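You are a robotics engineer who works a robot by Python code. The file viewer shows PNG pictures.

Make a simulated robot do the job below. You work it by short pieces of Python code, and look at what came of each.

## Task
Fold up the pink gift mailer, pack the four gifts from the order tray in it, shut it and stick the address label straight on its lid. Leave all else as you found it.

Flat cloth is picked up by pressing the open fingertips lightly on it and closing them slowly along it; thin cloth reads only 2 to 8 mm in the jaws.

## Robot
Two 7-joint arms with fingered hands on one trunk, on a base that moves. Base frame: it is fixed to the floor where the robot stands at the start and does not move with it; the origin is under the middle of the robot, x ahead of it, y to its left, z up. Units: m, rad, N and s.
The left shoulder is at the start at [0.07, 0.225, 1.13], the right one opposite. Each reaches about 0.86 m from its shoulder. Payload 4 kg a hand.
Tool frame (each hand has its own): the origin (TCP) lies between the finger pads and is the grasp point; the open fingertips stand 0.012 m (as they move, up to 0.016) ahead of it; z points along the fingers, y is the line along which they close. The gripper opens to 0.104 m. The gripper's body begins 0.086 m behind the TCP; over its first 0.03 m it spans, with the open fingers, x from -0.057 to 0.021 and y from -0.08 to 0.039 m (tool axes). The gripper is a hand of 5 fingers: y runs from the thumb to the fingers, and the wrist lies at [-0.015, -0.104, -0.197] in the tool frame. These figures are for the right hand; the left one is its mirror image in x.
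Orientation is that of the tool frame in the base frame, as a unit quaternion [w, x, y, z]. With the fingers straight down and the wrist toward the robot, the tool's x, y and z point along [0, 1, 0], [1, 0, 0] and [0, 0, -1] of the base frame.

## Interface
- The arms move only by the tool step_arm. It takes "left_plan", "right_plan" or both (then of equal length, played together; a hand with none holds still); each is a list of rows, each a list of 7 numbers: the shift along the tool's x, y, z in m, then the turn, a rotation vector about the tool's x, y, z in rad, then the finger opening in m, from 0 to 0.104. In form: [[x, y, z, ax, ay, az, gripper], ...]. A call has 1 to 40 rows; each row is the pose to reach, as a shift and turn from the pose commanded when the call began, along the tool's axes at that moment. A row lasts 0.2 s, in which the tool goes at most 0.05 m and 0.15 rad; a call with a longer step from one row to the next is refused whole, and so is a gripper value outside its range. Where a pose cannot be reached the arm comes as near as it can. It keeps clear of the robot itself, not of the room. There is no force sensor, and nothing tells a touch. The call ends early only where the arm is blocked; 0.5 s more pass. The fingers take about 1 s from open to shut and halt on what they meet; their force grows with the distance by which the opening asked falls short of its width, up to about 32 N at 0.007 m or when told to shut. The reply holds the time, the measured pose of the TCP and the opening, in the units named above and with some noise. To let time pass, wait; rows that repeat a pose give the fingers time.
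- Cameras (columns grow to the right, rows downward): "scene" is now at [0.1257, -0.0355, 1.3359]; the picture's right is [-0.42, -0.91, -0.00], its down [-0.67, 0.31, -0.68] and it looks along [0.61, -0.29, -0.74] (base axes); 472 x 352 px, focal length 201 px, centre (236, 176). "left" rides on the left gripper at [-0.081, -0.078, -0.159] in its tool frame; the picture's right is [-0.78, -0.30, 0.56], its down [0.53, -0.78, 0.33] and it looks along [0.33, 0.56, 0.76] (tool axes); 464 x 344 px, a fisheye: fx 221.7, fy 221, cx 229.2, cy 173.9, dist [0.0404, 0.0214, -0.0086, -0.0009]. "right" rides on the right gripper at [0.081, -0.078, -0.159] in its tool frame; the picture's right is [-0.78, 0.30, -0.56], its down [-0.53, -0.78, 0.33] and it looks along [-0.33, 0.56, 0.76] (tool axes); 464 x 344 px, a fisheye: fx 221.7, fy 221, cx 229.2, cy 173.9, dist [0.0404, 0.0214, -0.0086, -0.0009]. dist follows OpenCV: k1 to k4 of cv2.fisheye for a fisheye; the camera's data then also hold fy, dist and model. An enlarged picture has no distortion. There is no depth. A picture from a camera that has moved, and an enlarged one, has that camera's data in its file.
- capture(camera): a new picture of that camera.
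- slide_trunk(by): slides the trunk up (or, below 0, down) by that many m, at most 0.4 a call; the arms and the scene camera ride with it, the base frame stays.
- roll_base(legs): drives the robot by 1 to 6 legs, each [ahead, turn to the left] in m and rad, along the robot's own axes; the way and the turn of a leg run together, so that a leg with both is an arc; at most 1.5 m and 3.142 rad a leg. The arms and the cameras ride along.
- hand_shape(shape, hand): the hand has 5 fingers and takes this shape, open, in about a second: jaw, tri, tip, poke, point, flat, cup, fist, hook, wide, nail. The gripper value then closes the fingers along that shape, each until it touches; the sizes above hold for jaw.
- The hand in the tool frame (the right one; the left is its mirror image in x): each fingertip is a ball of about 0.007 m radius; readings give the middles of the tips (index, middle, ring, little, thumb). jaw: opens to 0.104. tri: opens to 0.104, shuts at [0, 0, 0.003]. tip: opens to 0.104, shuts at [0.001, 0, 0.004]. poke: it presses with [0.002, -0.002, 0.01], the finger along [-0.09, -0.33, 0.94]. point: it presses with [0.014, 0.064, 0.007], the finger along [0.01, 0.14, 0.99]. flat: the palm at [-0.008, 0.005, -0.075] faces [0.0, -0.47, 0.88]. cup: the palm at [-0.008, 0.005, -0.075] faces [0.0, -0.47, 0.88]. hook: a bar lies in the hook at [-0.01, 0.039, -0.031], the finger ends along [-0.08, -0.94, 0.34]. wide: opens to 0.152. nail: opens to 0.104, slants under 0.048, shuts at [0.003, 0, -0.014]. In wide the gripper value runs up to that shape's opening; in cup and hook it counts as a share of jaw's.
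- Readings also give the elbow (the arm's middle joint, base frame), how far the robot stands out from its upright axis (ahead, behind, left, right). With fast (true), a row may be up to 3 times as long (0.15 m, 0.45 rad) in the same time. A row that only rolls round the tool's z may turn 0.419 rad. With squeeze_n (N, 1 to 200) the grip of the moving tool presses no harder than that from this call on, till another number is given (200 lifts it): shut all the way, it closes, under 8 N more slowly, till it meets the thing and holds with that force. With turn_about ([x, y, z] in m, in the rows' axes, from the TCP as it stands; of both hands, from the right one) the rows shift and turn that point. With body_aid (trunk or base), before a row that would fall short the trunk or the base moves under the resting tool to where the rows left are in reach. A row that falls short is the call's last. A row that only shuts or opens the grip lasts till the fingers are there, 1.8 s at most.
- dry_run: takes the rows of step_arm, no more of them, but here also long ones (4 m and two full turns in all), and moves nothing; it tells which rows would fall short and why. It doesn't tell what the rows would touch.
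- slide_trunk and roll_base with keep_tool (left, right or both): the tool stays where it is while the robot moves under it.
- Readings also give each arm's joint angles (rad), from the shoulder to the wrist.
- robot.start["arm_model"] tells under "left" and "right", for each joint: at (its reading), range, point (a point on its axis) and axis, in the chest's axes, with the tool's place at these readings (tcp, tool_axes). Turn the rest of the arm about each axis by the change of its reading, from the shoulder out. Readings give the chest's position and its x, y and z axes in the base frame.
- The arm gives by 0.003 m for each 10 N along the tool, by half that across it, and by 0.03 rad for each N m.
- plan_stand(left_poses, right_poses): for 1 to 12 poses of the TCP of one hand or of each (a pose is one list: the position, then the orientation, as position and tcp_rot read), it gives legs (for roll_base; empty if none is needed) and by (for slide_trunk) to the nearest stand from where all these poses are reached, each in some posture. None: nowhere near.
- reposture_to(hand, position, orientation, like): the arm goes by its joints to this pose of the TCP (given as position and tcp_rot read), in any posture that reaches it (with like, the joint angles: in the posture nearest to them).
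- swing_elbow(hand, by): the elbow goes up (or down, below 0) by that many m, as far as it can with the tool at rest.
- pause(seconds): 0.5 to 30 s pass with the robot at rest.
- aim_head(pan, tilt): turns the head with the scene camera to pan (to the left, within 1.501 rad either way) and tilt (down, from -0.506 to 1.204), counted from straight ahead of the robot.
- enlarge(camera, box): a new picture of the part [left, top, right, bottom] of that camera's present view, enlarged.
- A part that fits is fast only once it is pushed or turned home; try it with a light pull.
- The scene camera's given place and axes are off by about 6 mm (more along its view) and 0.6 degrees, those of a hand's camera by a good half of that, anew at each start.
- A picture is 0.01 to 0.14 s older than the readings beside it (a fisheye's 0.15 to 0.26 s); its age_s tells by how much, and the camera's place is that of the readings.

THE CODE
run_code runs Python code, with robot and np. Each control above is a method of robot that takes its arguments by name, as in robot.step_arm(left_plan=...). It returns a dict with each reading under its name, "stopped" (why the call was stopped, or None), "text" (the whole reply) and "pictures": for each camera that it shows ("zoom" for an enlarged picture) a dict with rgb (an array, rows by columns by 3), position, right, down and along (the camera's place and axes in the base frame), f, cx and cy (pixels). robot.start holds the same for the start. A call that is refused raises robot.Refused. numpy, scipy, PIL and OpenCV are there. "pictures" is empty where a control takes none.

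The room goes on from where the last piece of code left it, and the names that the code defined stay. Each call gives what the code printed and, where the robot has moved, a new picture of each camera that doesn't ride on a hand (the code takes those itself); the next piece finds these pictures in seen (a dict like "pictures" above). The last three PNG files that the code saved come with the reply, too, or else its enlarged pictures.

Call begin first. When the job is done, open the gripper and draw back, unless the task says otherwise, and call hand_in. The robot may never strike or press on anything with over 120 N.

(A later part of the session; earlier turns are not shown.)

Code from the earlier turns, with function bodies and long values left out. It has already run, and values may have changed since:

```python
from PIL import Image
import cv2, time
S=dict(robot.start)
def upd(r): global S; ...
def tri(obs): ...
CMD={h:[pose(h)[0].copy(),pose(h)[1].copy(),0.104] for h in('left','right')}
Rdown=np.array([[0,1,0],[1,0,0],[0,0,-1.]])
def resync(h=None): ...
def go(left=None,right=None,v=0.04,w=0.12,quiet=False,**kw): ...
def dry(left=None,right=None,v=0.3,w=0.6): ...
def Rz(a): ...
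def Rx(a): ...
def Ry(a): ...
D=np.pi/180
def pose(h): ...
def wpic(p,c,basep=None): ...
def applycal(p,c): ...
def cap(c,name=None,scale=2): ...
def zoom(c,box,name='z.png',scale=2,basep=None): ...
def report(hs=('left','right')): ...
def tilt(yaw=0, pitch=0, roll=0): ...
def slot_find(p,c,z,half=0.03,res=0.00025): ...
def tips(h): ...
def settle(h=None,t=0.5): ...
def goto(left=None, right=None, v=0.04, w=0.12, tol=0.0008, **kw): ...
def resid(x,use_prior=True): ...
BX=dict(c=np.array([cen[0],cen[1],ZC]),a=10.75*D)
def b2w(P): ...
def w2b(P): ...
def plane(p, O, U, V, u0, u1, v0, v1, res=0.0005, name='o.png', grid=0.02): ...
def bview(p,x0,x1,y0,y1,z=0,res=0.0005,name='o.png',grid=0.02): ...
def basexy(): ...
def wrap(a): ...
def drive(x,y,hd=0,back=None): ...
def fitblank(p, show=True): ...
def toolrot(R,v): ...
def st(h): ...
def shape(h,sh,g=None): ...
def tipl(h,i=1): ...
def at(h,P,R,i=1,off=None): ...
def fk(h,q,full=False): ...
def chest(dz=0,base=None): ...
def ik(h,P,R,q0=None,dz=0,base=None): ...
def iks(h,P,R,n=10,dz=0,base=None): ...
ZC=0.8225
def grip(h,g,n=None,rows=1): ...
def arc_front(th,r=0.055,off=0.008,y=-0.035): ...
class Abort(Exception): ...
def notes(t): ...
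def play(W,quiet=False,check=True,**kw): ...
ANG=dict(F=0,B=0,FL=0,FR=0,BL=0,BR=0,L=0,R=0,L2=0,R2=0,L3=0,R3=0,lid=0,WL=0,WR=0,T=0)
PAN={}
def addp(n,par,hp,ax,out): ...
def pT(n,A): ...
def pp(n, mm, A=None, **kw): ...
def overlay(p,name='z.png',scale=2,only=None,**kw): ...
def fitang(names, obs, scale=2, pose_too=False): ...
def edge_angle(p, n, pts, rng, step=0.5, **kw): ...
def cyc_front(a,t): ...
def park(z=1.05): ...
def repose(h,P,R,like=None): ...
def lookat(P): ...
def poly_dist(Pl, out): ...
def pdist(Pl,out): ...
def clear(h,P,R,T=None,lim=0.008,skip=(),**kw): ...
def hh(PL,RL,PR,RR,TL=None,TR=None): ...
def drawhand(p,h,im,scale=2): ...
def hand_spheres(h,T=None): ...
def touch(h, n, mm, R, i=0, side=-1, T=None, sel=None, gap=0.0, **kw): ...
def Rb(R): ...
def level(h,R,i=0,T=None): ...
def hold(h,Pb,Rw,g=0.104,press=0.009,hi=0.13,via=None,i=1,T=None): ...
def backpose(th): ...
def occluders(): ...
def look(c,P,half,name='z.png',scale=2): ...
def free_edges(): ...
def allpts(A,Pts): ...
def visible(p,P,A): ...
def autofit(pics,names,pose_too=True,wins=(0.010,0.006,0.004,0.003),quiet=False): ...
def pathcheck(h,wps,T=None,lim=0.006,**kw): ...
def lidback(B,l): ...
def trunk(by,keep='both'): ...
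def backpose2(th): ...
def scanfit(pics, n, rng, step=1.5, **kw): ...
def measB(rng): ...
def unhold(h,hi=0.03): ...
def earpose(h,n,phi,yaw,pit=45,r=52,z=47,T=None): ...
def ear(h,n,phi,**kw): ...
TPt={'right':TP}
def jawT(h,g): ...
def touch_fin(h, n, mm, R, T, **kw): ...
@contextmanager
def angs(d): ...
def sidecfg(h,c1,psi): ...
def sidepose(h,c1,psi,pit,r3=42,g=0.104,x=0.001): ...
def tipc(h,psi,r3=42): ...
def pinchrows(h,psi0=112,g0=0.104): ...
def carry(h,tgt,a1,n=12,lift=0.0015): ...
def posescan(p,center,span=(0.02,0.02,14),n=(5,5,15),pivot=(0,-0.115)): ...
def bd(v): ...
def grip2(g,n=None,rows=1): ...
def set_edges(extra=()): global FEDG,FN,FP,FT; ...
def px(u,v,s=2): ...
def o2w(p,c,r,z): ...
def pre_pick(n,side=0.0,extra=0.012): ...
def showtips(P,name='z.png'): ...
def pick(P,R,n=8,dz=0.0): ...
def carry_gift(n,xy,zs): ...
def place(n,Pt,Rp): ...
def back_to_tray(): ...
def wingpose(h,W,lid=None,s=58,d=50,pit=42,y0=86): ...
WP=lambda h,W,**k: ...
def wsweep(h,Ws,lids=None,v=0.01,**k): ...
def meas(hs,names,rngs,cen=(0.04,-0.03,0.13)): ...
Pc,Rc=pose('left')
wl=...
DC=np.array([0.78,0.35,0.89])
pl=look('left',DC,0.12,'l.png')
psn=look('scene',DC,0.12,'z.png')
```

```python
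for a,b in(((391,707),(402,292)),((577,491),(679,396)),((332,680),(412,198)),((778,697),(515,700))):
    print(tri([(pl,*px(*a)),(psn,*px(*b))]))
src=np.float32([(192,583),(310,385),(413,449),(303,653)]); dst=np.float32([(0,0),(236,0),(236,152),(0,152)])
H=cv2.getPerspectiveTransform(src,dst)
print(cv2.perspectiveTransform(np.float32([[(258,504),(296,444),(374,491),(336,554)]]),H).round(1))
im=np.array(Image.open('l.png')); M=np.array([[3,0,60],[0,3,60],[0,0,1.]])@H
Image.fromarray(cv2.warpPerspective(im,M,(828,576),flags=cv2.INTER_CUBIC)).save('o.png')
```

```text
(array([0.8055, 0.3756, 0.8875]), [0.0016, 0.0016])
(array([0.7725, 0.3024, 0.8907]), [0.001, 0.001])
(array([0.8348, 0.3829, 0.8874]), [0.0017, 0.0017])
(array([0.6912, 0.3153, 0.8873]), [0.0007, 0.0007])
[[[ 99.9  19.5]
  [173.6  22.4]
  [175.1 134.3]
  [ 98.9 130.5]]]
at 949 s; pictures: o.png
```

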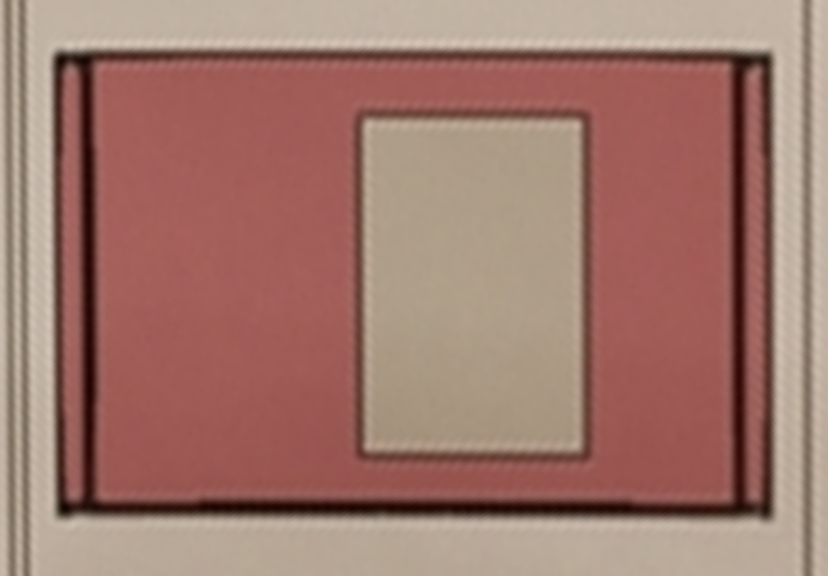

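```python
goto(right=[(np.array([0.60,-0.30,0.97]),Rb(tilt(65,38)),0.0),(np.array([0.55,-0.28,1.03]),Rb(tilt(45,22)),0.0)],v=0.03)
shape('right','jaw',0.088); grip('right',0.088); shape('left','point',0.0); grip('left',0.0,n=200)
TR=jawT('right',0.088); Rr=level('right',Rb(tilt(14,0)),1,TR); Ph=b2w([-0.002,-0.005,0.007]); Ph[2]-=(TR@Rr.T)[:,2].min()
print((w2b(Ph+TR@Rr.T)*1000).round(1), clear('right',Ph,Rr,TR,0.016,skip=('base','table')))
wr=[(np.array([0.53,-0.17,1.01]),Rb(tilt(32,10)),0.088),(np.array([0.56,-0.075,0.985]),Rb(tilt(28,5)),0.088),(Ph+[-0.005,0,0.115],Rb(tilt(24,3)),0.088),(Ph+[0,0,0.075],Rr,0.088)]
pathcheck('right',wr,TR,lim=0.010)
```

```text
right pos [ 0.5486 -0.2806  1.03  ] err [-0.0014 -0.0006  0.    ] rot err 0.004 gap 0.0959 elbow [ 0.21 -0.61  1.2 ] q [-0.85  1.42  0.61  2.44  1.32 -0.47  0.  ]
right jaw [[0.0059, 0.0573, 0.0021], [-0.0107, 0.0543, 0.0044], [-0.028, 0.0537, 0.001], [-0.0437, 0.0483, -0.0162], [0.0018, -0.0547, 0.0033]] 0.0946
right gap 0.0895 [[0.005, 0.0483, 0.0043], [-0.0108, 0.0511, 0.0038], [-0.0265, 0.0521, 0.0012], [-0.0428, 0.0512, -0.0157], [0.0006, -0.0484, 0.0037]]
left point [[-0.0144, 0.0663, -0.0013], [0.0095, -0.0069, -0.0566], [0.025, -0.0111, -0.0569], [0.038, -0.0112, -0.0604], [-0.0176, 0.0341, -0.0271]] 0.0
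left gap 0.0 [[-0.0137, 0.0629, -0.0007], [0.0101, -0.0072, -0.057], [0.0251, -0.01, -0.0617], [0.037, -0.0097, -0.0659], [-0.0172, 0.0309, -0.0269]]
[[ 46.3  13.2   7.5]
 [ 50.4  -3.3   7. ]
 [ 54.9 -19.7  11. ]
 [ 57.8 -34.4  29. ]
 [-51.6 -17.4   7. ]] [('B', 'ring1', 10), ('lid', 'middle1', 14)]
path 22 rows; [(21, [('lid', 'ring1', 9)])]
at 957 s; pictures: scene
```

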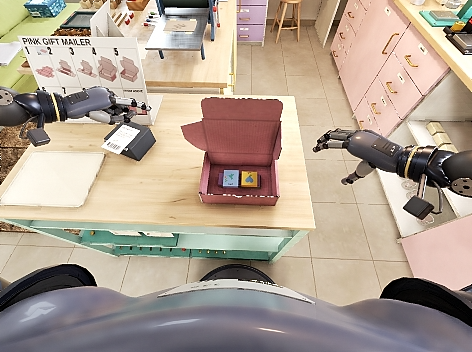

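```python
goto(right=wr,v=0.03)
print((w2b(tips('right'))*1000).round(1))
```

```text
Traceback (most recent call last):
  File "code121", line 2, in <module>
    goto(right=wr,v=0.03)
    ~~~~^^^^^^^^^^^^^^^^^
  File "code12", line 8, in goto
    ok=go(left,right,v,w,quiet=True,**kw)
  File "code4", line 48, in go
    return play(build(left,right,v,w),quiet,**kw)
  File "code31", line 11, in play
    if 'every row is in reach' not in d['text']: raise Abort('DRY: '+str(notes(d['text'])))
                                                 ^^^^^^^^^^^^^^^^^^^^^^^^^^^^^^^^^^^^^^^^^^
Abort: DRY: ['right hand would fall short: row 2, 3, 4, 5, 6, 7, 8, 9, 10, 11, 12 (row 2: joint 4 at its end (1 is at the shoulder); short by 0.029 m and 0.087 rad; another posture of the arm reaches the last pose; with body_aid the robot looks for a place from which the rows are in reach)']
at 957 s; pictures: scene
```

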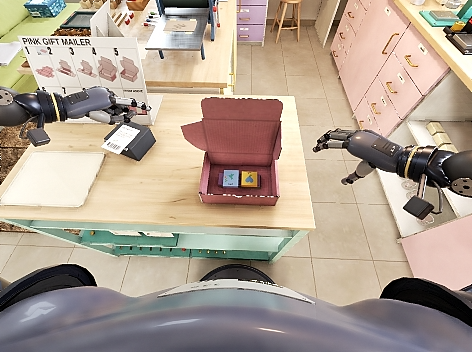

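```python
wr=[(np.array([0.61,-0.28,1.08]),Rb(tilt(40,12)),0.088),(np.array([0.59,-0.15,1.08]),Rb(tilt(32,6)),0.088),(np.array([0.58,-0.07,1.06]),Rb(tilt(28,5)),0.088),(Ph+[-0.008,0,0.115],Rb(tilt(24,3)),0.088),(Ph+[-0.002,0,0.075],Rr,0.088)]
pathcheck('right',wr,TR,lim=0.010)
d=dry(right=wr)
```

```text
path 32 rows; clear
every row is in reach
right fingertips at the last pose, as now bent (base frame): [[0.595, -0.258, 0.905], [0.595, -0.275, 0.904], [0.593, -0.291, 0.907], [0.591, -0.307, 0.924], [0.493, -0.254, 0.904]]
at 957 s; pictures: scene
```

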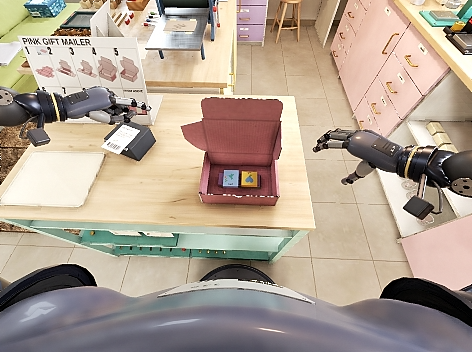

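```python
goto(right=wr[:3],v=0.03)
goto(right=wr[3:],v=0.025)
goto(right=(Ph+[0,0,0.04],Rr,0.088),v=0.02)
print((w2b(tips('right'))*1000).round(1))
p=look('right',b2w([0,0,0.03]),0.12,None); overlay(p,'z.png')
```

```text
right pos [ 0.5797 -0.0703  1.0596] err [-0.0003 -0.0003 -0.0004] rot err 0.004 gap 0.0876 elbow [ 0.48 -0.39  1.06] q [ 0.95  0.38 -0.94  2.31  0.63 -1.81  0.88]
right pos [ 0.6008 -0.0644  0.9083] err [-0.0004  0.0017  0.0006] rot err 0.008 gap 0.0876 elbow [ 0.43 -0.39  1.01] q [ 0.7   0.37 -1.14  2.08  0.26 -1.63  1.02]
right pos [ 0.6018 -0.065   0.8719] err [-0.0014  0.0011 -0.0008] rot err 0.007 gap 0.0876 elbow [ 0.41 -0.4   1.  ] q [ 0.64  0.39 -1.17  2.02  0.2  -1.52  1.02]
[[ 43.8  14.   47.3]
 [ 48.4  -2.   46.5]
 [ 52.3 -17.9  48.8]
 [ 56.5 -32.9  65.7]
 [-54.5 -16.5  45.2]]
at 966 s; pictures: scene, z.png
```

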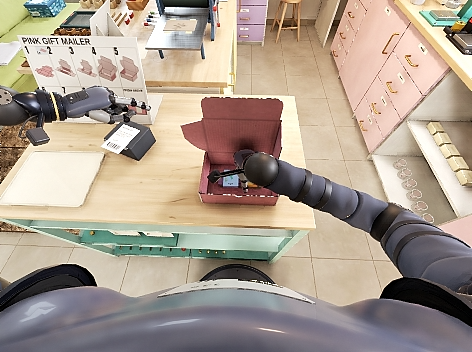

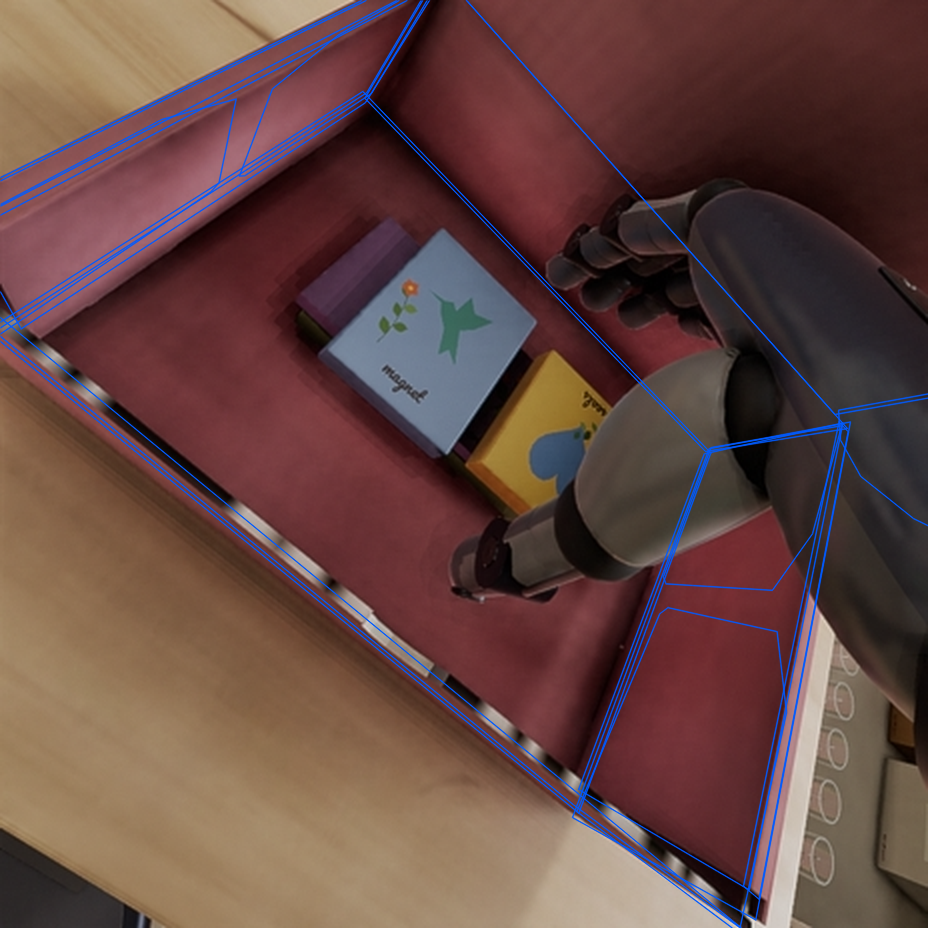

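```python
goto(right=(Ph+[0.0015,0,0.008],Rr,0.088),v=0.015)
low=tips('right')[:,2].min()-0.007-ZC; print(low)
go(right=(CMD['right'][0]-[0,0,low+0.011],),v=0.006,quiet=True); st('right')
ANG['WL']=0
P0,R0,c=WP('left',-25)
wl=[(P0+[0.003,0.06,0.05],R0,0.0),(P0+[0.004,0.04,0.005],R0,0.0),(P0+[0.003,0,0],R0,0.0)]
pathcheck('left',wl,TPt['left'],lim=0.006)
goto(left=wl[:1],v=0.03)
goto(left=wl[1:],v=0.02)
print((w2b(tips('left'))*1000).round(1))
p=look('scene',b2w([0.06,0.15,0.10]),0.26,None); overlay(p,'z.png'); cap('left','l.png')
```

```text
right pos [ 0.6049 -0.0677  0.8416] err [ 0.0002 -0.0015  0.0009] rot err 0.008 gap 0.0876 elbow [ 0.4  -0.4   0.99] q [ 0.6   0.4  -1.19  1.96  0.14 -1.44  1.03]
0.007545640542806931
right cmd [ 0.6047 -0.0662  0.8222] err [ 0.676  -0.4886 10.6045] rot [-0.008 -0.003  0.   ] tipz [ 1.6 -0.1  3.4 20.4 -0.5]
path 16 rows; clear
left pos [0.7216 0.19   0.9595] err [-0.0016 -0.0023 -0.0005] rot err 0.003 gap 0.0 elbow [0.42 0.39 1.11] q [ 0.94  0.82 -1.08  0.91  2.7  -1.42 -1.8 ]
left pos [0.7247 0.1317 0.9083] err [ 0.0016 -0.0006 -0.0017] rot err 0.005 gap 0.0 elbow [0.42 0.35 1.05] q [ 0.77  0.66 -0.82  0.9   2.45 -1.37 -1.78]
[[108.7 149.  131. ]
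 [123.1 240.3 120.8]
 [137.5 247.1 122.1]
 [149.1 251.1 125.3]
 [101.  189.5 126.7]]
at 974 s; pictures: scene, z.png, l.png
```

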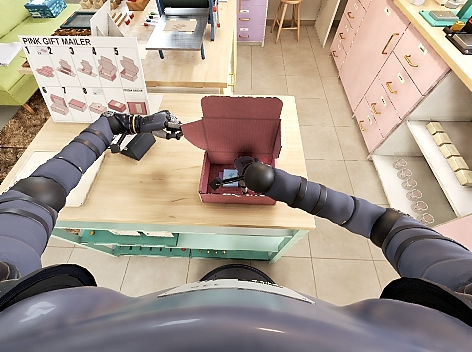

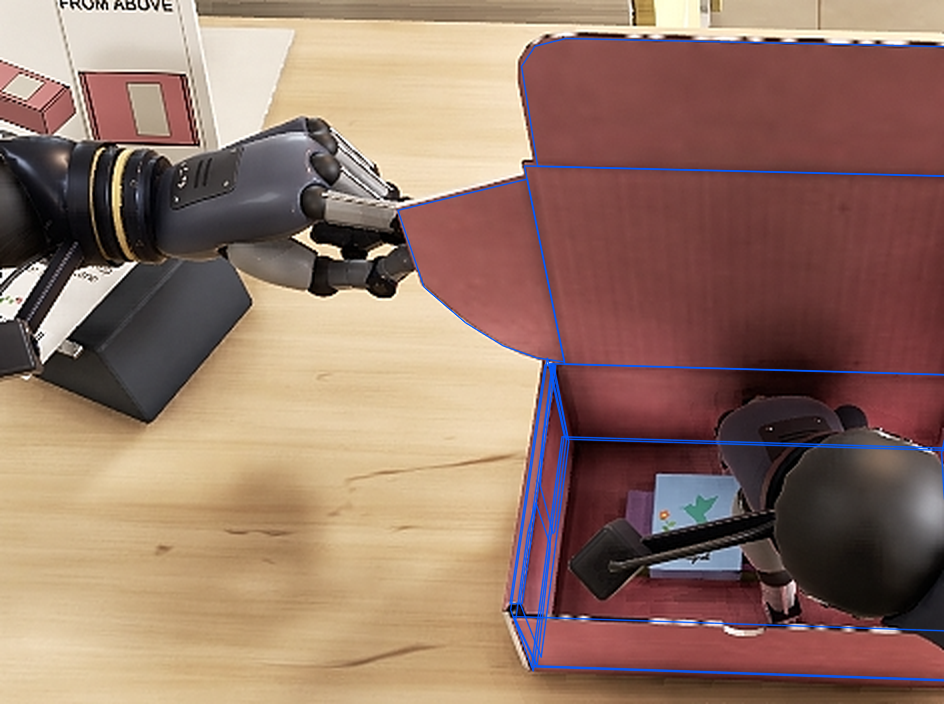

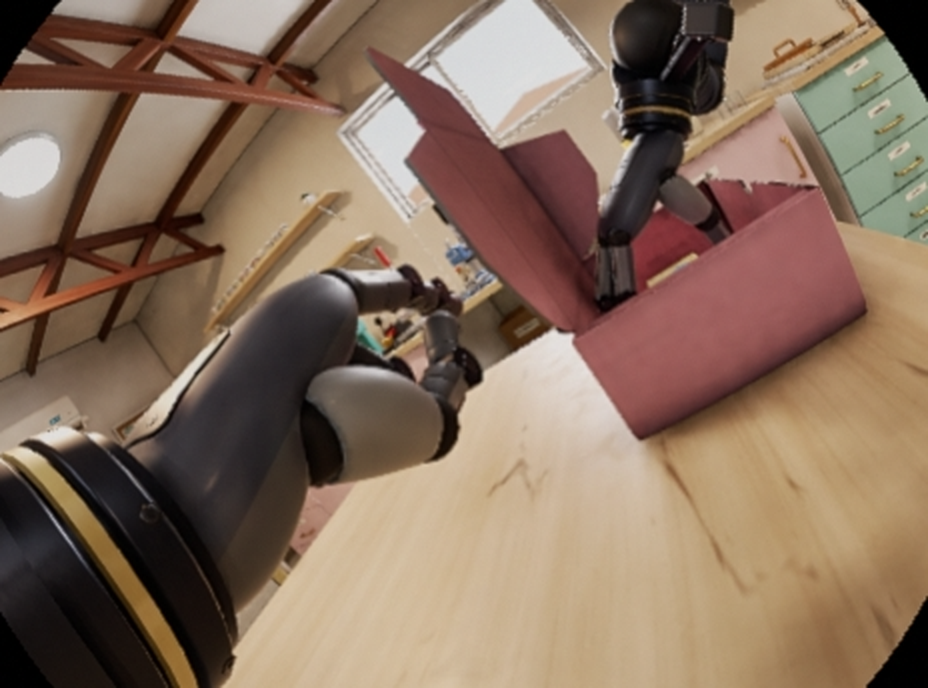

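```python
wsweep('left',[-10,0,15,30,45,60,75,90],[0.5,2,8,13,14,13,10,7])
ANG['WL']=88
ps=meas(['left'],['lid','WL'],[(-8,25),(55,110)],cen=(0.04,0.03,0.13))
```

```text
left cmd [0.6304 0.0999 0.9032] err [-0.455   2.1736 -1.5137] rot [-0.002 -0.005  0.001] tipz [116.6 107.3 108.6 111.7 113.1]
{'lid': 12.0, 'WL': 88.0}
{'lid': 11.8, 'WL': 88.1} [ 0.6052 -0.0612] -0.51 n 219 med 0.9
at 978 s; pictures: scene, z.png, r.png
```

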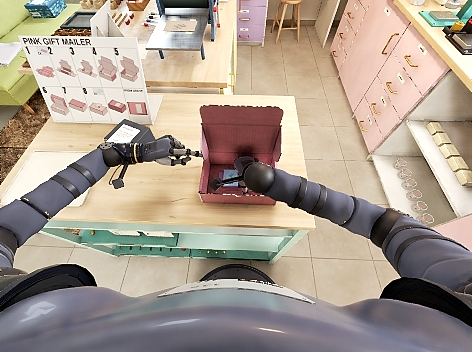

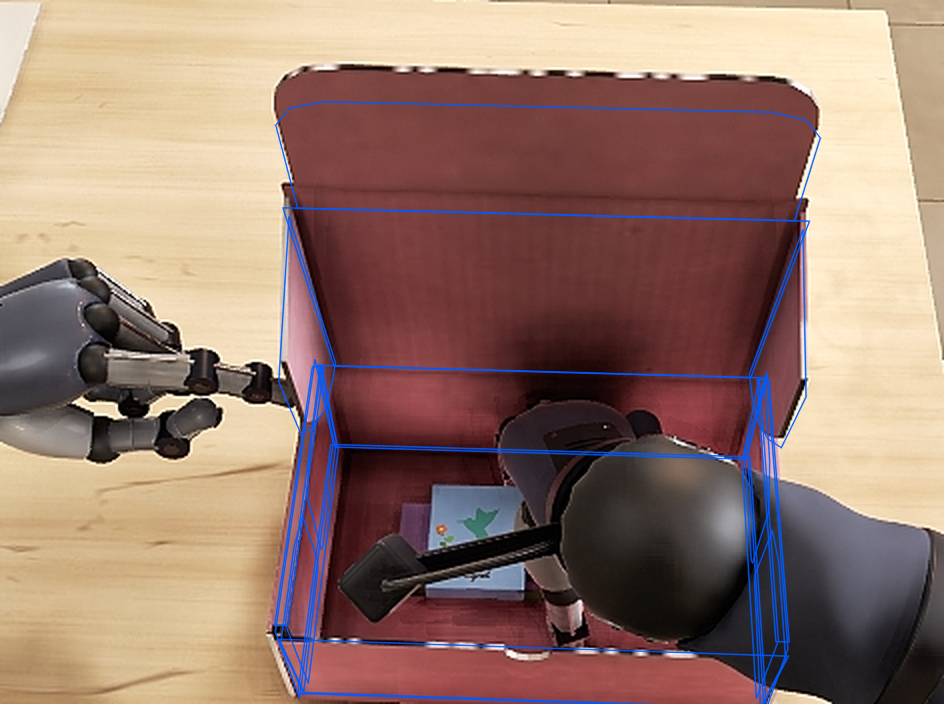

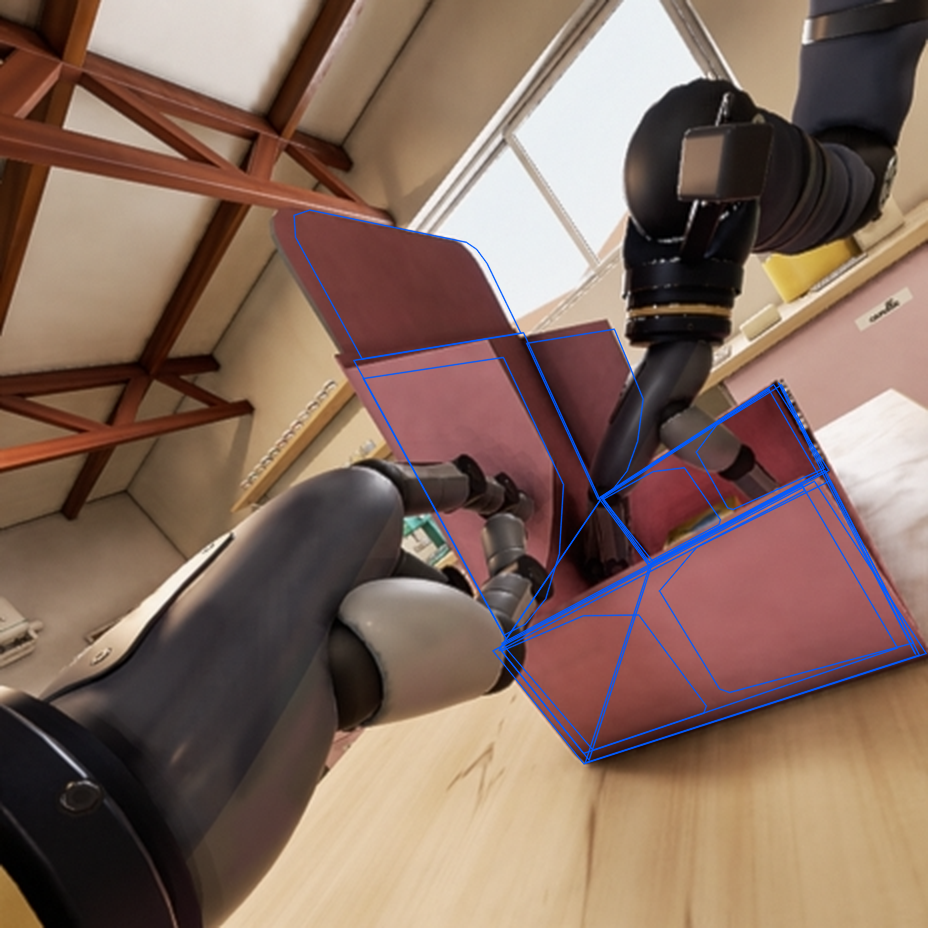

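```python
ANG['lid']=8
wsweep('left',[98,108],[6,4.5],s=62,d=49)
upd(robot.pause(seconds=5))
go(left=(CMD['left'][0]+bd([0,0.048,0]),),v=0.012,quiet=True)
upd(robot.pause(seconds=2))
ANG['lid']=4
ps=meas(['left'],['lid','WL'],[(-2,9),(55,110)],cen=(0.04,0.03,0.13))
```

```text
left cmd [0.6332 0.0843 0.9097] err [-0.1004  2.2037 -1.5981] rot [-0.002  0.004 -0.004] tipz [120.8 113.7 115.1 118.2 119.5]
{'lid': 1.0, 'WL': 84.0}
{'lid': 1.1, 'WL': 83.9} [ 0.6052 -0.0612] -0.51 n 232 med 0.75
at 987 s; pictures: scene, z.png, r.png
```

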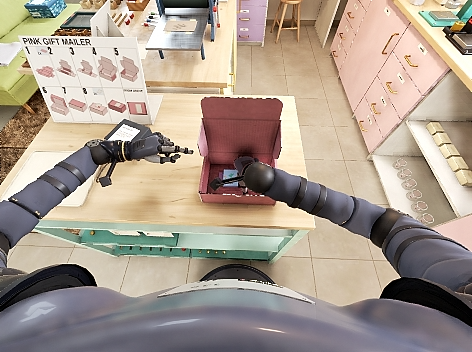

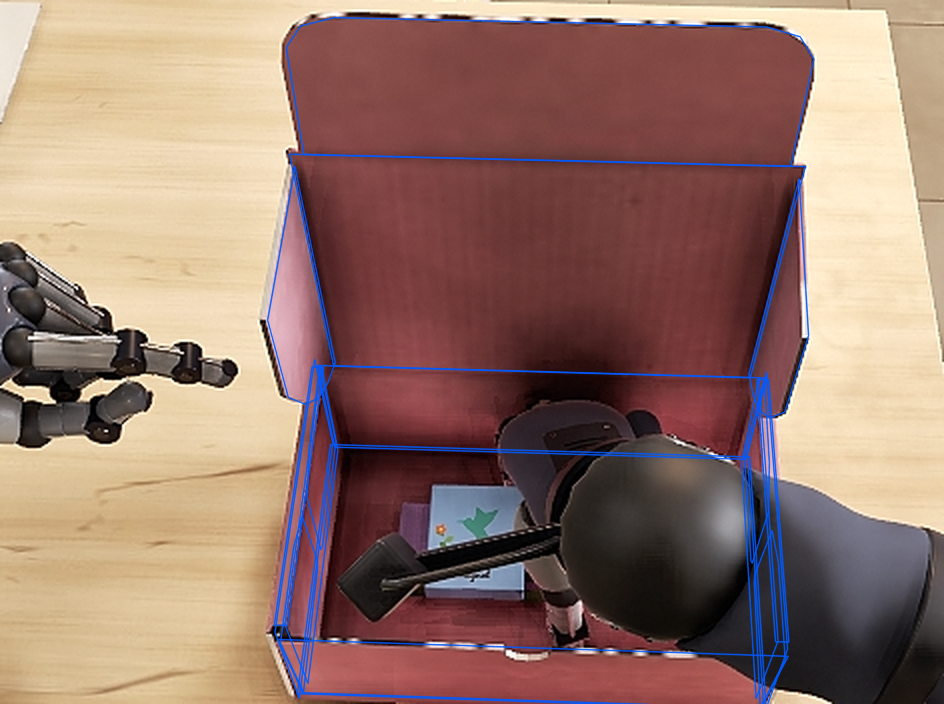

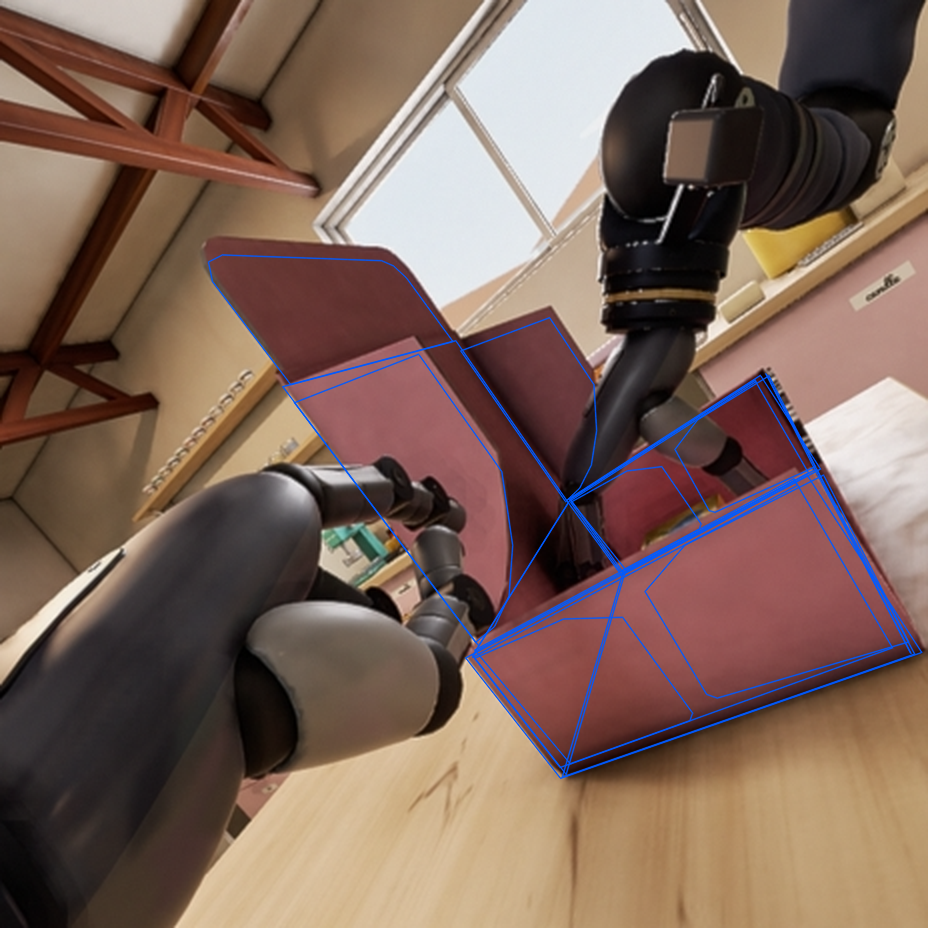

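```python
for nm,a,b,m in(('WLtop',(263,320),(416,337),pp('WL',[268,172,0])),('WRtop',(806,338),(551,307),pp('WR',[268,-172,0])),('lidTL',(289,150),(278,378),pp('lid',[298,107,0])),('FLtop',(272,634),(815,463),pp('F',[-151,115,0])),('FRtop',(789,655),(770,368),pp('F',[-151,-115,0]))):
    X,e=tri([(ps[0],*px(*a)),(ps[1],*px(*b))]); print(nm,(w2b(X)*1000).round(1),e,(w2b(m)*1000).round(1))
p1=look('left',pp('lid',[298,107,0]),0.085,'l.png'); overlay(p1,'l.png')
p2=look('left',pp('lid',[151,107,0]),0.06,None); overlay(p2,'z.png')
```

```text
WLtop [  5.4 113.4 194.5] [0.0002, 0.0002] [  9.1 112.9 189.8]
WRtop [   3.7 -107.3  194. ] [0.0001, 0.0001] [   8.9 -109.4  189.8]
lidTL [ 71.3 106.6 224.4] [0.0004, 0.0004] [ 72.3 107.  221. ]
FLtop [-81.2 117.4  77.8] [0.0006, 0.0006] [-81.  115.   73.8]
FRtop [ -83.3 -115.4   75.8] [0.0016, 0.0016] [ -81.  -115.    73.8]
at 987 s; pictures: l.png, z.png
```

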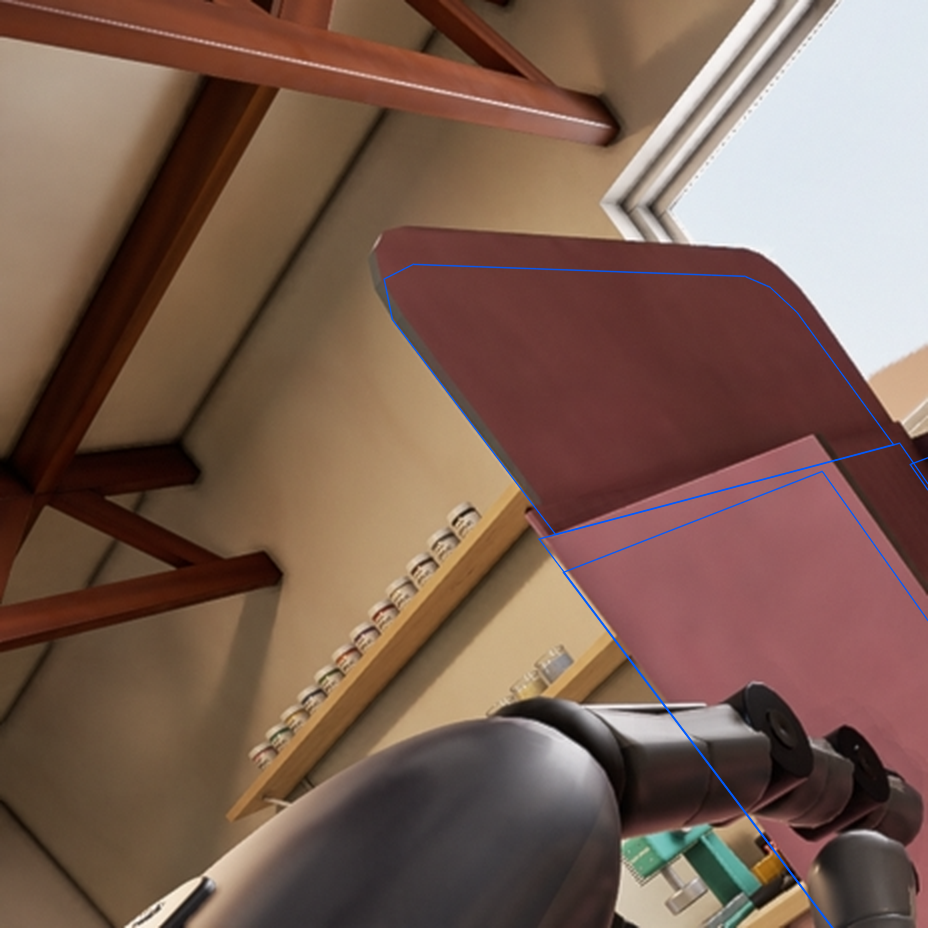

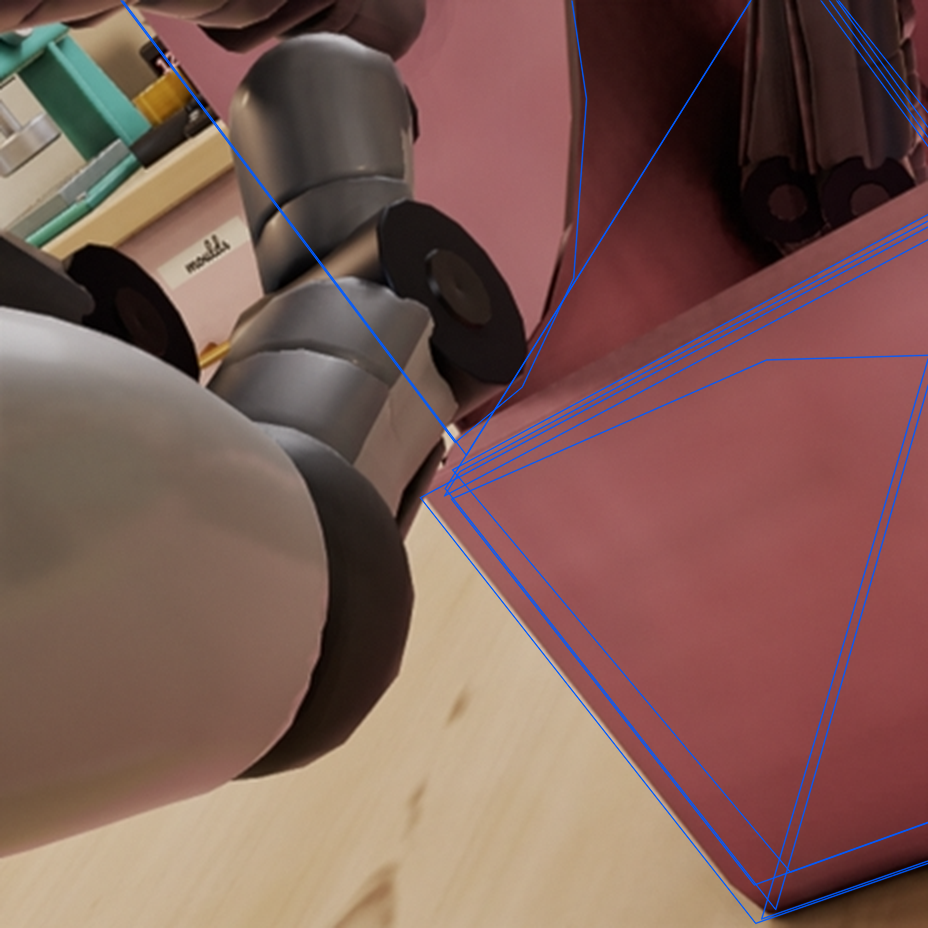

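```python
def shiftp(n,dx,hinge=True,which=None):
    par,hp,ax,out=PAN[n]; out=out.copy(); hp=hp.copy()
    if which is None: out[:,0]+=dx
    else: out[which,0]+=dx
    if hinge: hp[0]+=dx
    PAN[n]=(par,hp,ax,out)
shiftp('B',0.0015,False,[1,2]); shiftp('F',-0.0015,False,[1,2]); shiftp('lid',0.0015); shiftp('lid',0.002,False,[1,2]); shiftp('WL',0.0035,False); shiftp('WR',0.0035,False); shiftp('T',0.0035); shiftp('T',0.001,False,[1,2,3,4,5,6])
set_edges()
autofit(ps,['lid','WL','WR','T'],pose_too=False); overlay(ps[0],'z.png'); overlay(ps[1],'l.png')
TSH={h:jawT(h,0.002) for h in('left','right')}
def tuckpin(T,lid,phi,lag=0,r=55,y=70):
    with angs({'T':T,'lid':lid}):
        P0=pp('T',[301.5+r,y,-1]); 
    a=T+lid+90-ANG['B']
    R=Rz(BX['a'])@Ry(-(a-lag)*D)@Rx(-phi*D)@Rdown
    return P0-R@[0,0,0.003],R
for phi in (25,40,55):
    q=None; print('phi',phi)
    for T,lid,lag in((0,1,0),(30,-2,0),(60,-4,5),(80,-5,8),(100,-5,10)):
        P,R=tuckpin(T,lid,phi,lag); s=ik('left',P,R,q); q=s[0]
        with angs({'T':T,'lid':lid}): c=clear('left',P,R,TSH['left'],0.008,skip=('T',))
        print(T,P.round(3),'wrist',s[4].round(2),'elb',s[3].round(2),q.round(2),round(s[1],3),c,hh(P,R,*pose('right'),TL=TSH['left']))
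```

```text
{'lid': 3.5, 'WL': 82.8, 'WR': 88.9, 'T': -3.0} [ 0.6052 -0.0612] -0.51 n 273 med 0.75
phi 25
0 [0.678 0.009 1.105] wrist [0.57 0.11 1.28] elb [0.46 0.33 1.09] [ 0.97  0.58 -0.71  2.09  0.85 -1.57  1.18] 0.0 [] ('thumb_tip', 'flange', 155)
30 [0.66  0.01  1.098] wrist [0.49 0.11 1.2 ] elb [0.4  0.36 1.05] [ 0.69  0.69 -0.76  2.38  0.29 -1.27  1.21] 0.0 [] ('flange', 'camera', 135)
60 [0.645 0.01  1.079] wrist [0.45 0.11 1.11] elb [0.32 0.37 1.  ] [ 0.32  0.71 -0.78  2.41 -0.42 -0.87  1.32] 0.0 [] ('flange', 'camera', 74)
80 [0.639 0.01  1.062] wrist [0.44 0.11 1.03] elb [0.27 0.36 0.98] [ 0.12  0.68 -0.77  2.27 -1.14 -0.62  1.73] 0.0 [] ('flange', 'camera', 34)
100 [0.637 0.01  1.042] wrist [0.46 0.11 0.95] elb [0.3  0.37 0.99] [ 0.25  0.73 -1.04  2.01 -1.86 -0.88  2.31] 0.0 [] ('camera', 'camera', 19)
phi 40
0 [0.678 0.01  1.104] wrist [0.57 0.15 1.24] elb [0.42 0.35 1.06] [ 0.79  0.64 -0.57  2.1   0.94 -1.33  1.19] 0.0 [] ('thumb_tip', 'flange', 155)
30 [0.66  0.01  1.098] wrist [0.5  0.15 1.17] elb [0.35 0.37 1.01] [ 0.45  0.69 -0.51  2.33  0.47 -0.94  1.1 ] 0.0 [] ('flange', 'camera', 136)
60 [0.645 0.01  1.079] wrist [0.47 0.15 1.09] elb [0.26 0.34 0.96] [ 0.07  0.59 -0.42  2.32  0.08 -0.43  0.92] 0.0 [] ('flange', 'camera', 86)
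80 [0.64  0.01  1.062] wrist [0.47 0.15 1.02] elb [0.21 0.31 0.94] [-0.09  0.47 -0.36  2.18 -0.07  0.01  0.77] 0.0 [] ('camera', 'camera', 57)
100 [0.638 0.01  1.042] wrist [0.49 0.15 0.95] elb [0.2  0.27 0.93] [-0.11  0.35 -0.33  1.94 -0.14  0.5   0.59] 0.0 [] ('camera', 'camera', 39)
phi 55
0 [0.678 0.011 1.104] wrist [0.57 0.18 1.2 ] elb [0.38 0.35 1.02] [ 0.57  0.6  -0.38  2.09  1.02 -1.14  1.11] 0.0 [] ('thumb_tip', 'flange', 155)
30 [0.66  0.011 1.097] wrist [0.52 0.18 1.14] elb [0.31 0.35 0.99] [ 0.27  0.63 -0.34  2.22  0.81 -0.67  0.83] 0.0 [] ('flange', 'camera', 136)
60 [0.645 0.011 1.078] wrist [0.5  0.18 1.06] elb [0.27 0.38 0.99] [ 0.13  0.73 -0.47  2.17  0.66 -0.09  0.63] 0.0 [] ('flange', 'camera', 101)
80 [0.64  0.011 1.061] wrist [0.51 0.18 1.  ] elb [0.27 0.38 0.99] [ 0.12  0.75 -0.59  2.03  0.49  0.31  0.56] 0.0 [] ('camera', 'camera', 80)
100 [0.638 0.011 1.042] wrist [0.53 0.18 0.95] elb [0.28 0.36 0.98] [ 0.17  0.69 -0.67  1.81  0.31  0.7   0.48] 0.0 [('WL', 'little_tip', 7)] ('camera', 'camera', 70)
at 987 s; pictures: z.png, l.png
```

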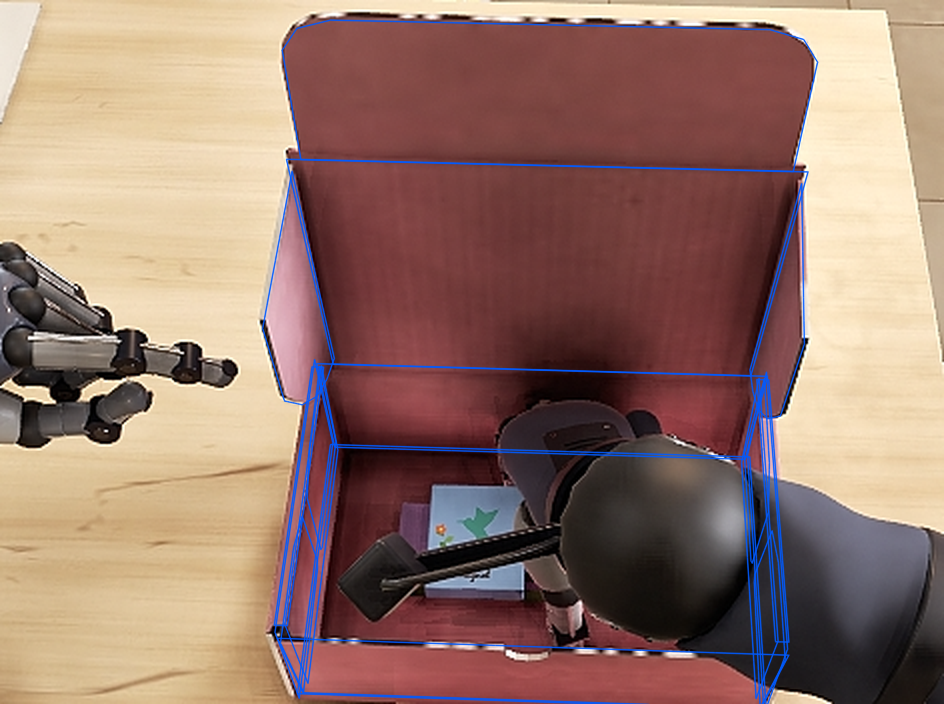

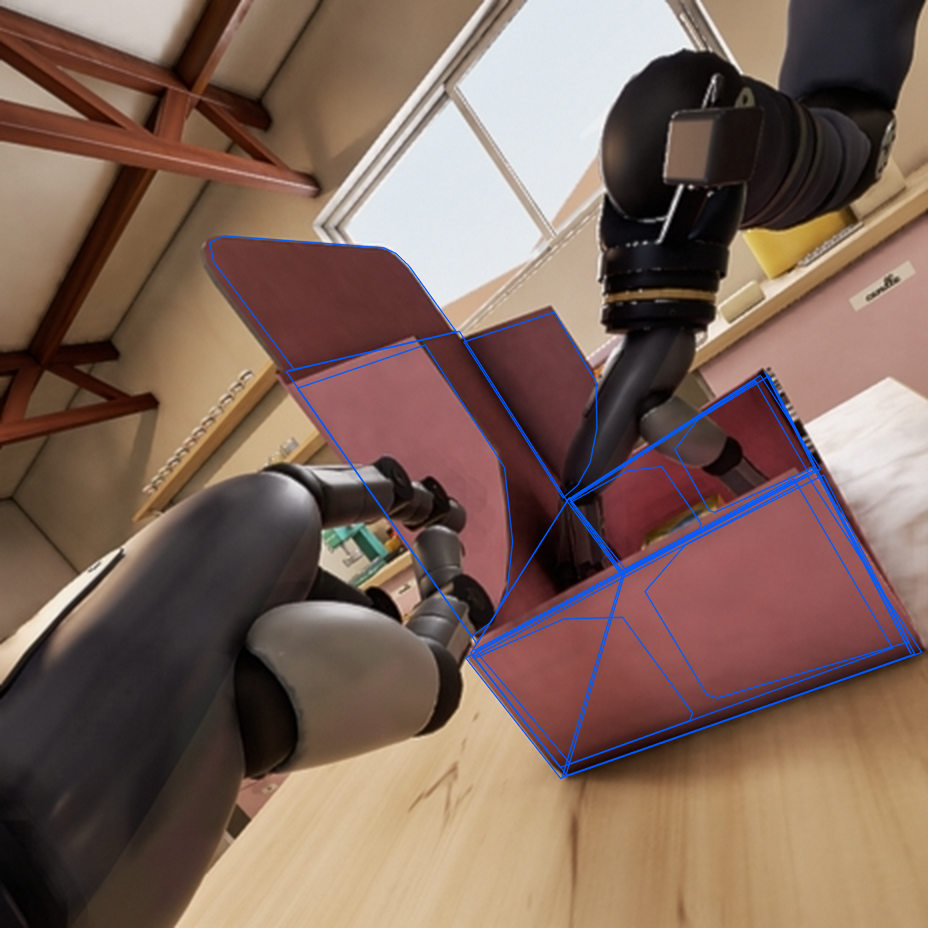

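```python
ANG.update(lid=2.5,T=-1.5,WL=83,WR=87)
goto(left=[(np.array([0.63,0.17,0.97]),Rb(tilt(-70,38)),0.0),(np.array([0.65,0.17,1.10]),Rb(tilt(-50,25)),0.0)],v=0.03)
shape('left','jaw',0.05); grip('left',0.05)
Pp,Rp=tuckpin(-1.5,2.5,42,0,r=53,y=68)
wl=[(Pp-Rp[:,2]*0.075,Rp,0.05),(Pp-Rp[:,2]*0.03,Rp,0.05),(Pp,Rp,0.05)]
pathcheck('left',wl,jawT('left',0.05),lim=0.01)
goto(left=wl[:2],v=0.03)
pl=look('left',pp('T',[340,60,0]),0.09,None); overlay(pl,'l.png'); p=look('scene',b2w([0.04,0.03,0.2]),0.2,None); overlay(p,'z.png')
```

```text
left pos [0.6483 0.17   1.0997] err [-0.0017  0.     -0.0003] rot err 0.01 gap 0.0 elbow [0.29 0.48 1.19] q [ 0.8   1.37 -0.74  2.07  1.85 -0.66 -0.42]
left jaw [[-0.0066, 0.0573, 0.0031], [0.0116, 0.0501, 0.0059], [0.0298, 0.0503, 0.0018], [0.0433, 0.047, -0.0138], [-0.0018, -0.0551, 0.0023]] 0.0932
left gap 0.0506 [[-0.0061, 0.0321, 0.0039], [0.0111, 0.0329, 0.0041], [0.0276, 0.0334, 0.0007], [0.0416, 0.0343, -0.0126], [0.0, -0.0326, 0.0026]]
path 21 rows; clear
left pos [0.6725 0.0282 1.1235] err [-0.0017 -0.0001 -0.0009] rot err 0.003 gap 0.0508 elbow [0.42 0.42 1.15] q [ 1.08  0.93 -0.91  2.12  1.13 -1.04  1.34]
at 996 s; pictures: scene, l.png, z.png
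```

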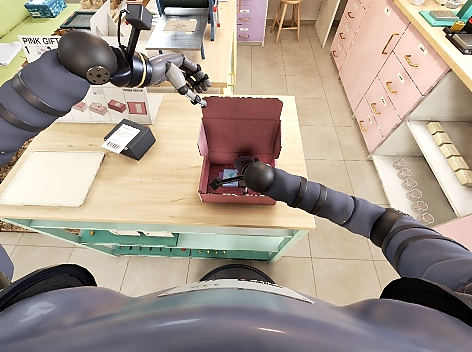

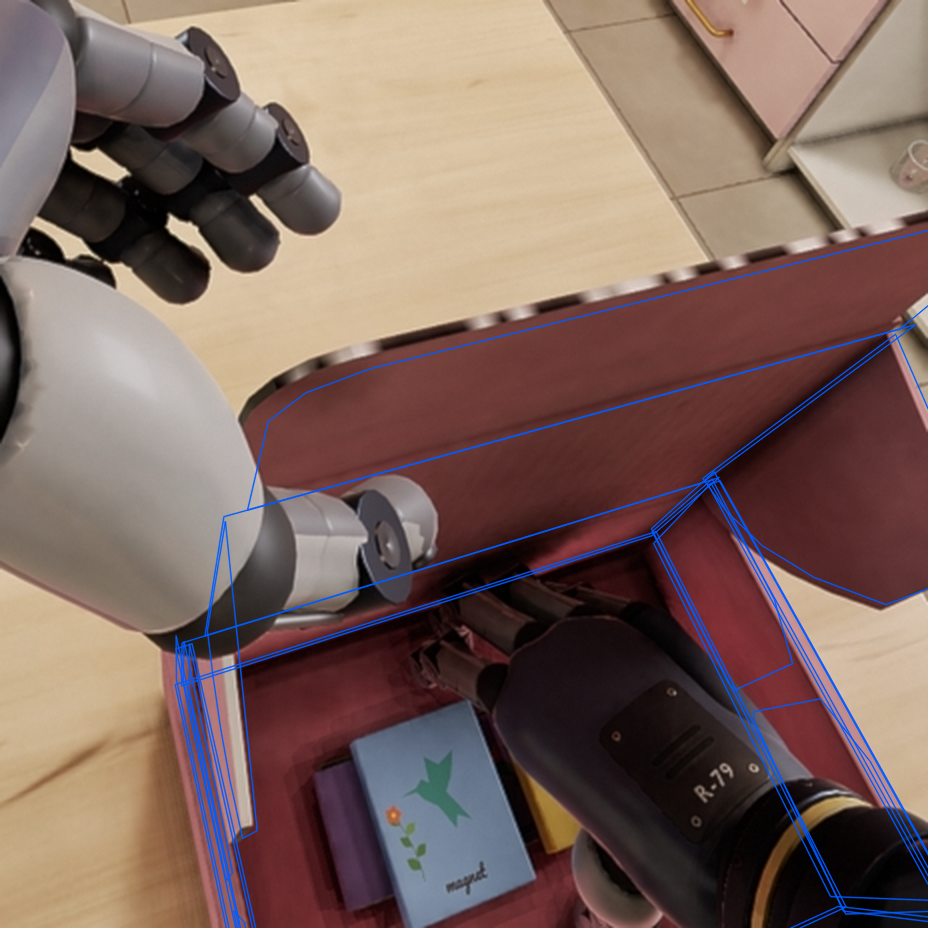

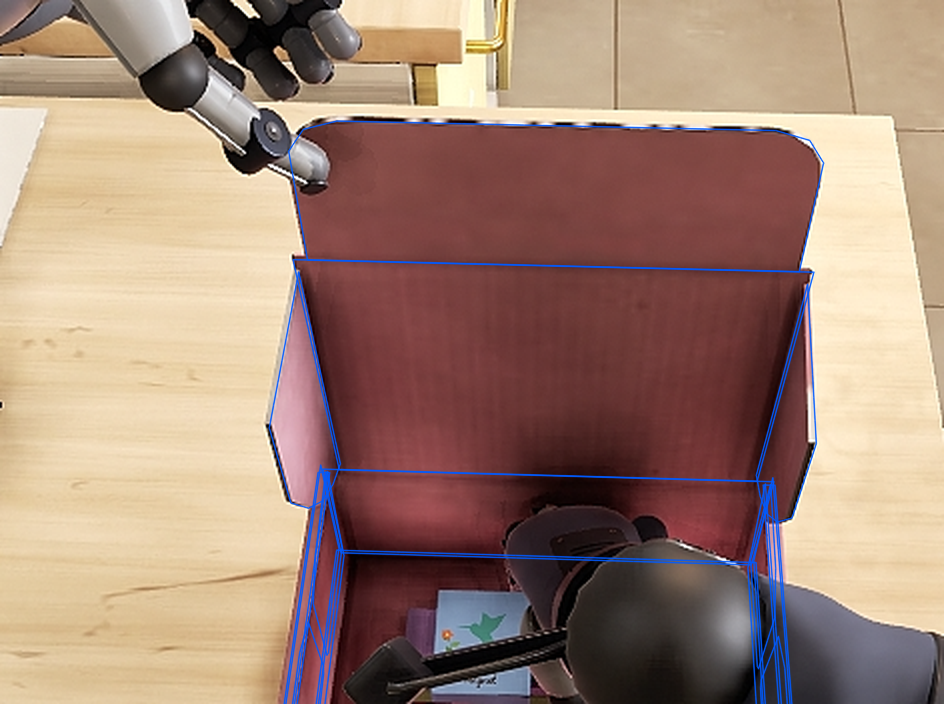

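```python
ANG.update(lid=1.8,T=-1)
Pp,Rp=tuckpin(-1,1.8,42,0,r=53,y=68)
goto(left=(Pp,Rp,0.05),v=0.012)
grip('left',0.012); grip('left',0.0,n=22,rows=2); st('left')
def tsweep(L,v=0.01,w=0.07): go(left=[(*tuckpin(T,l,42,lag,r=53,y=68),0.0) for T,l,lag in L],v=v,w=w,quiet=True); st('left'); print(S['left_finger_gap'])
tsweep([(6,3,0),(15,3,0),(25,2,0),(35,1,0),(45,0,0)])
ANG.update(T=45,lid=0)
pl=look('left',pp('T',[320,30,0]),0.13,None); overlay(pl,'l.png'); p=look('scene',b2w([0.04,0.03,0.17]),0.2,None); overlay(p,'z.png')
```

```text
left pos [0.6766 0.0088 1.1031] err [0.0002 0.0005 0.0009] rot err 0.006 gap 0.0508 elbow [0.42 0.4  1.14] q [ 1.05  0.87 -0.95  2.11  1.03 -1.03  1.4 ]
left gap 0.0112 [[-0.0061, 0.0129, 0.0038], [0.0109, 0.0132, 0.0041], [0.0277, 0.0129, -0.0003], [0.0431, 0.0158, -0.0123], [-0.0001, -0.0133, 0.0023]]
left gap 0.0 [[-0.0065, 0.0055, 0.0034], [0.0122, 0.0065, 0.0028], [0.0279, 0.0056, 0.0012], [0.0414, 0.0037, -0.0126], [-0.0009, -0.0058, 0.0018]]
left cmd [0.6764 0.0082 1.1022] err [0.1683 0.9577 0.2495] rot [-0.006  0.001 -0.001] tipz [274.8 262.8 253.5 254.7 272.1]
left cmd [0.6428 0.0085 1.0861] err [-2.6841 -0.3627  8.7473] rot [-0.006  0.    -0.   ] tipz [273.3 262.4 255.2 254.9 264.1]
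0.0
at 1003 s; pictures: scene, l.png, z.png
```

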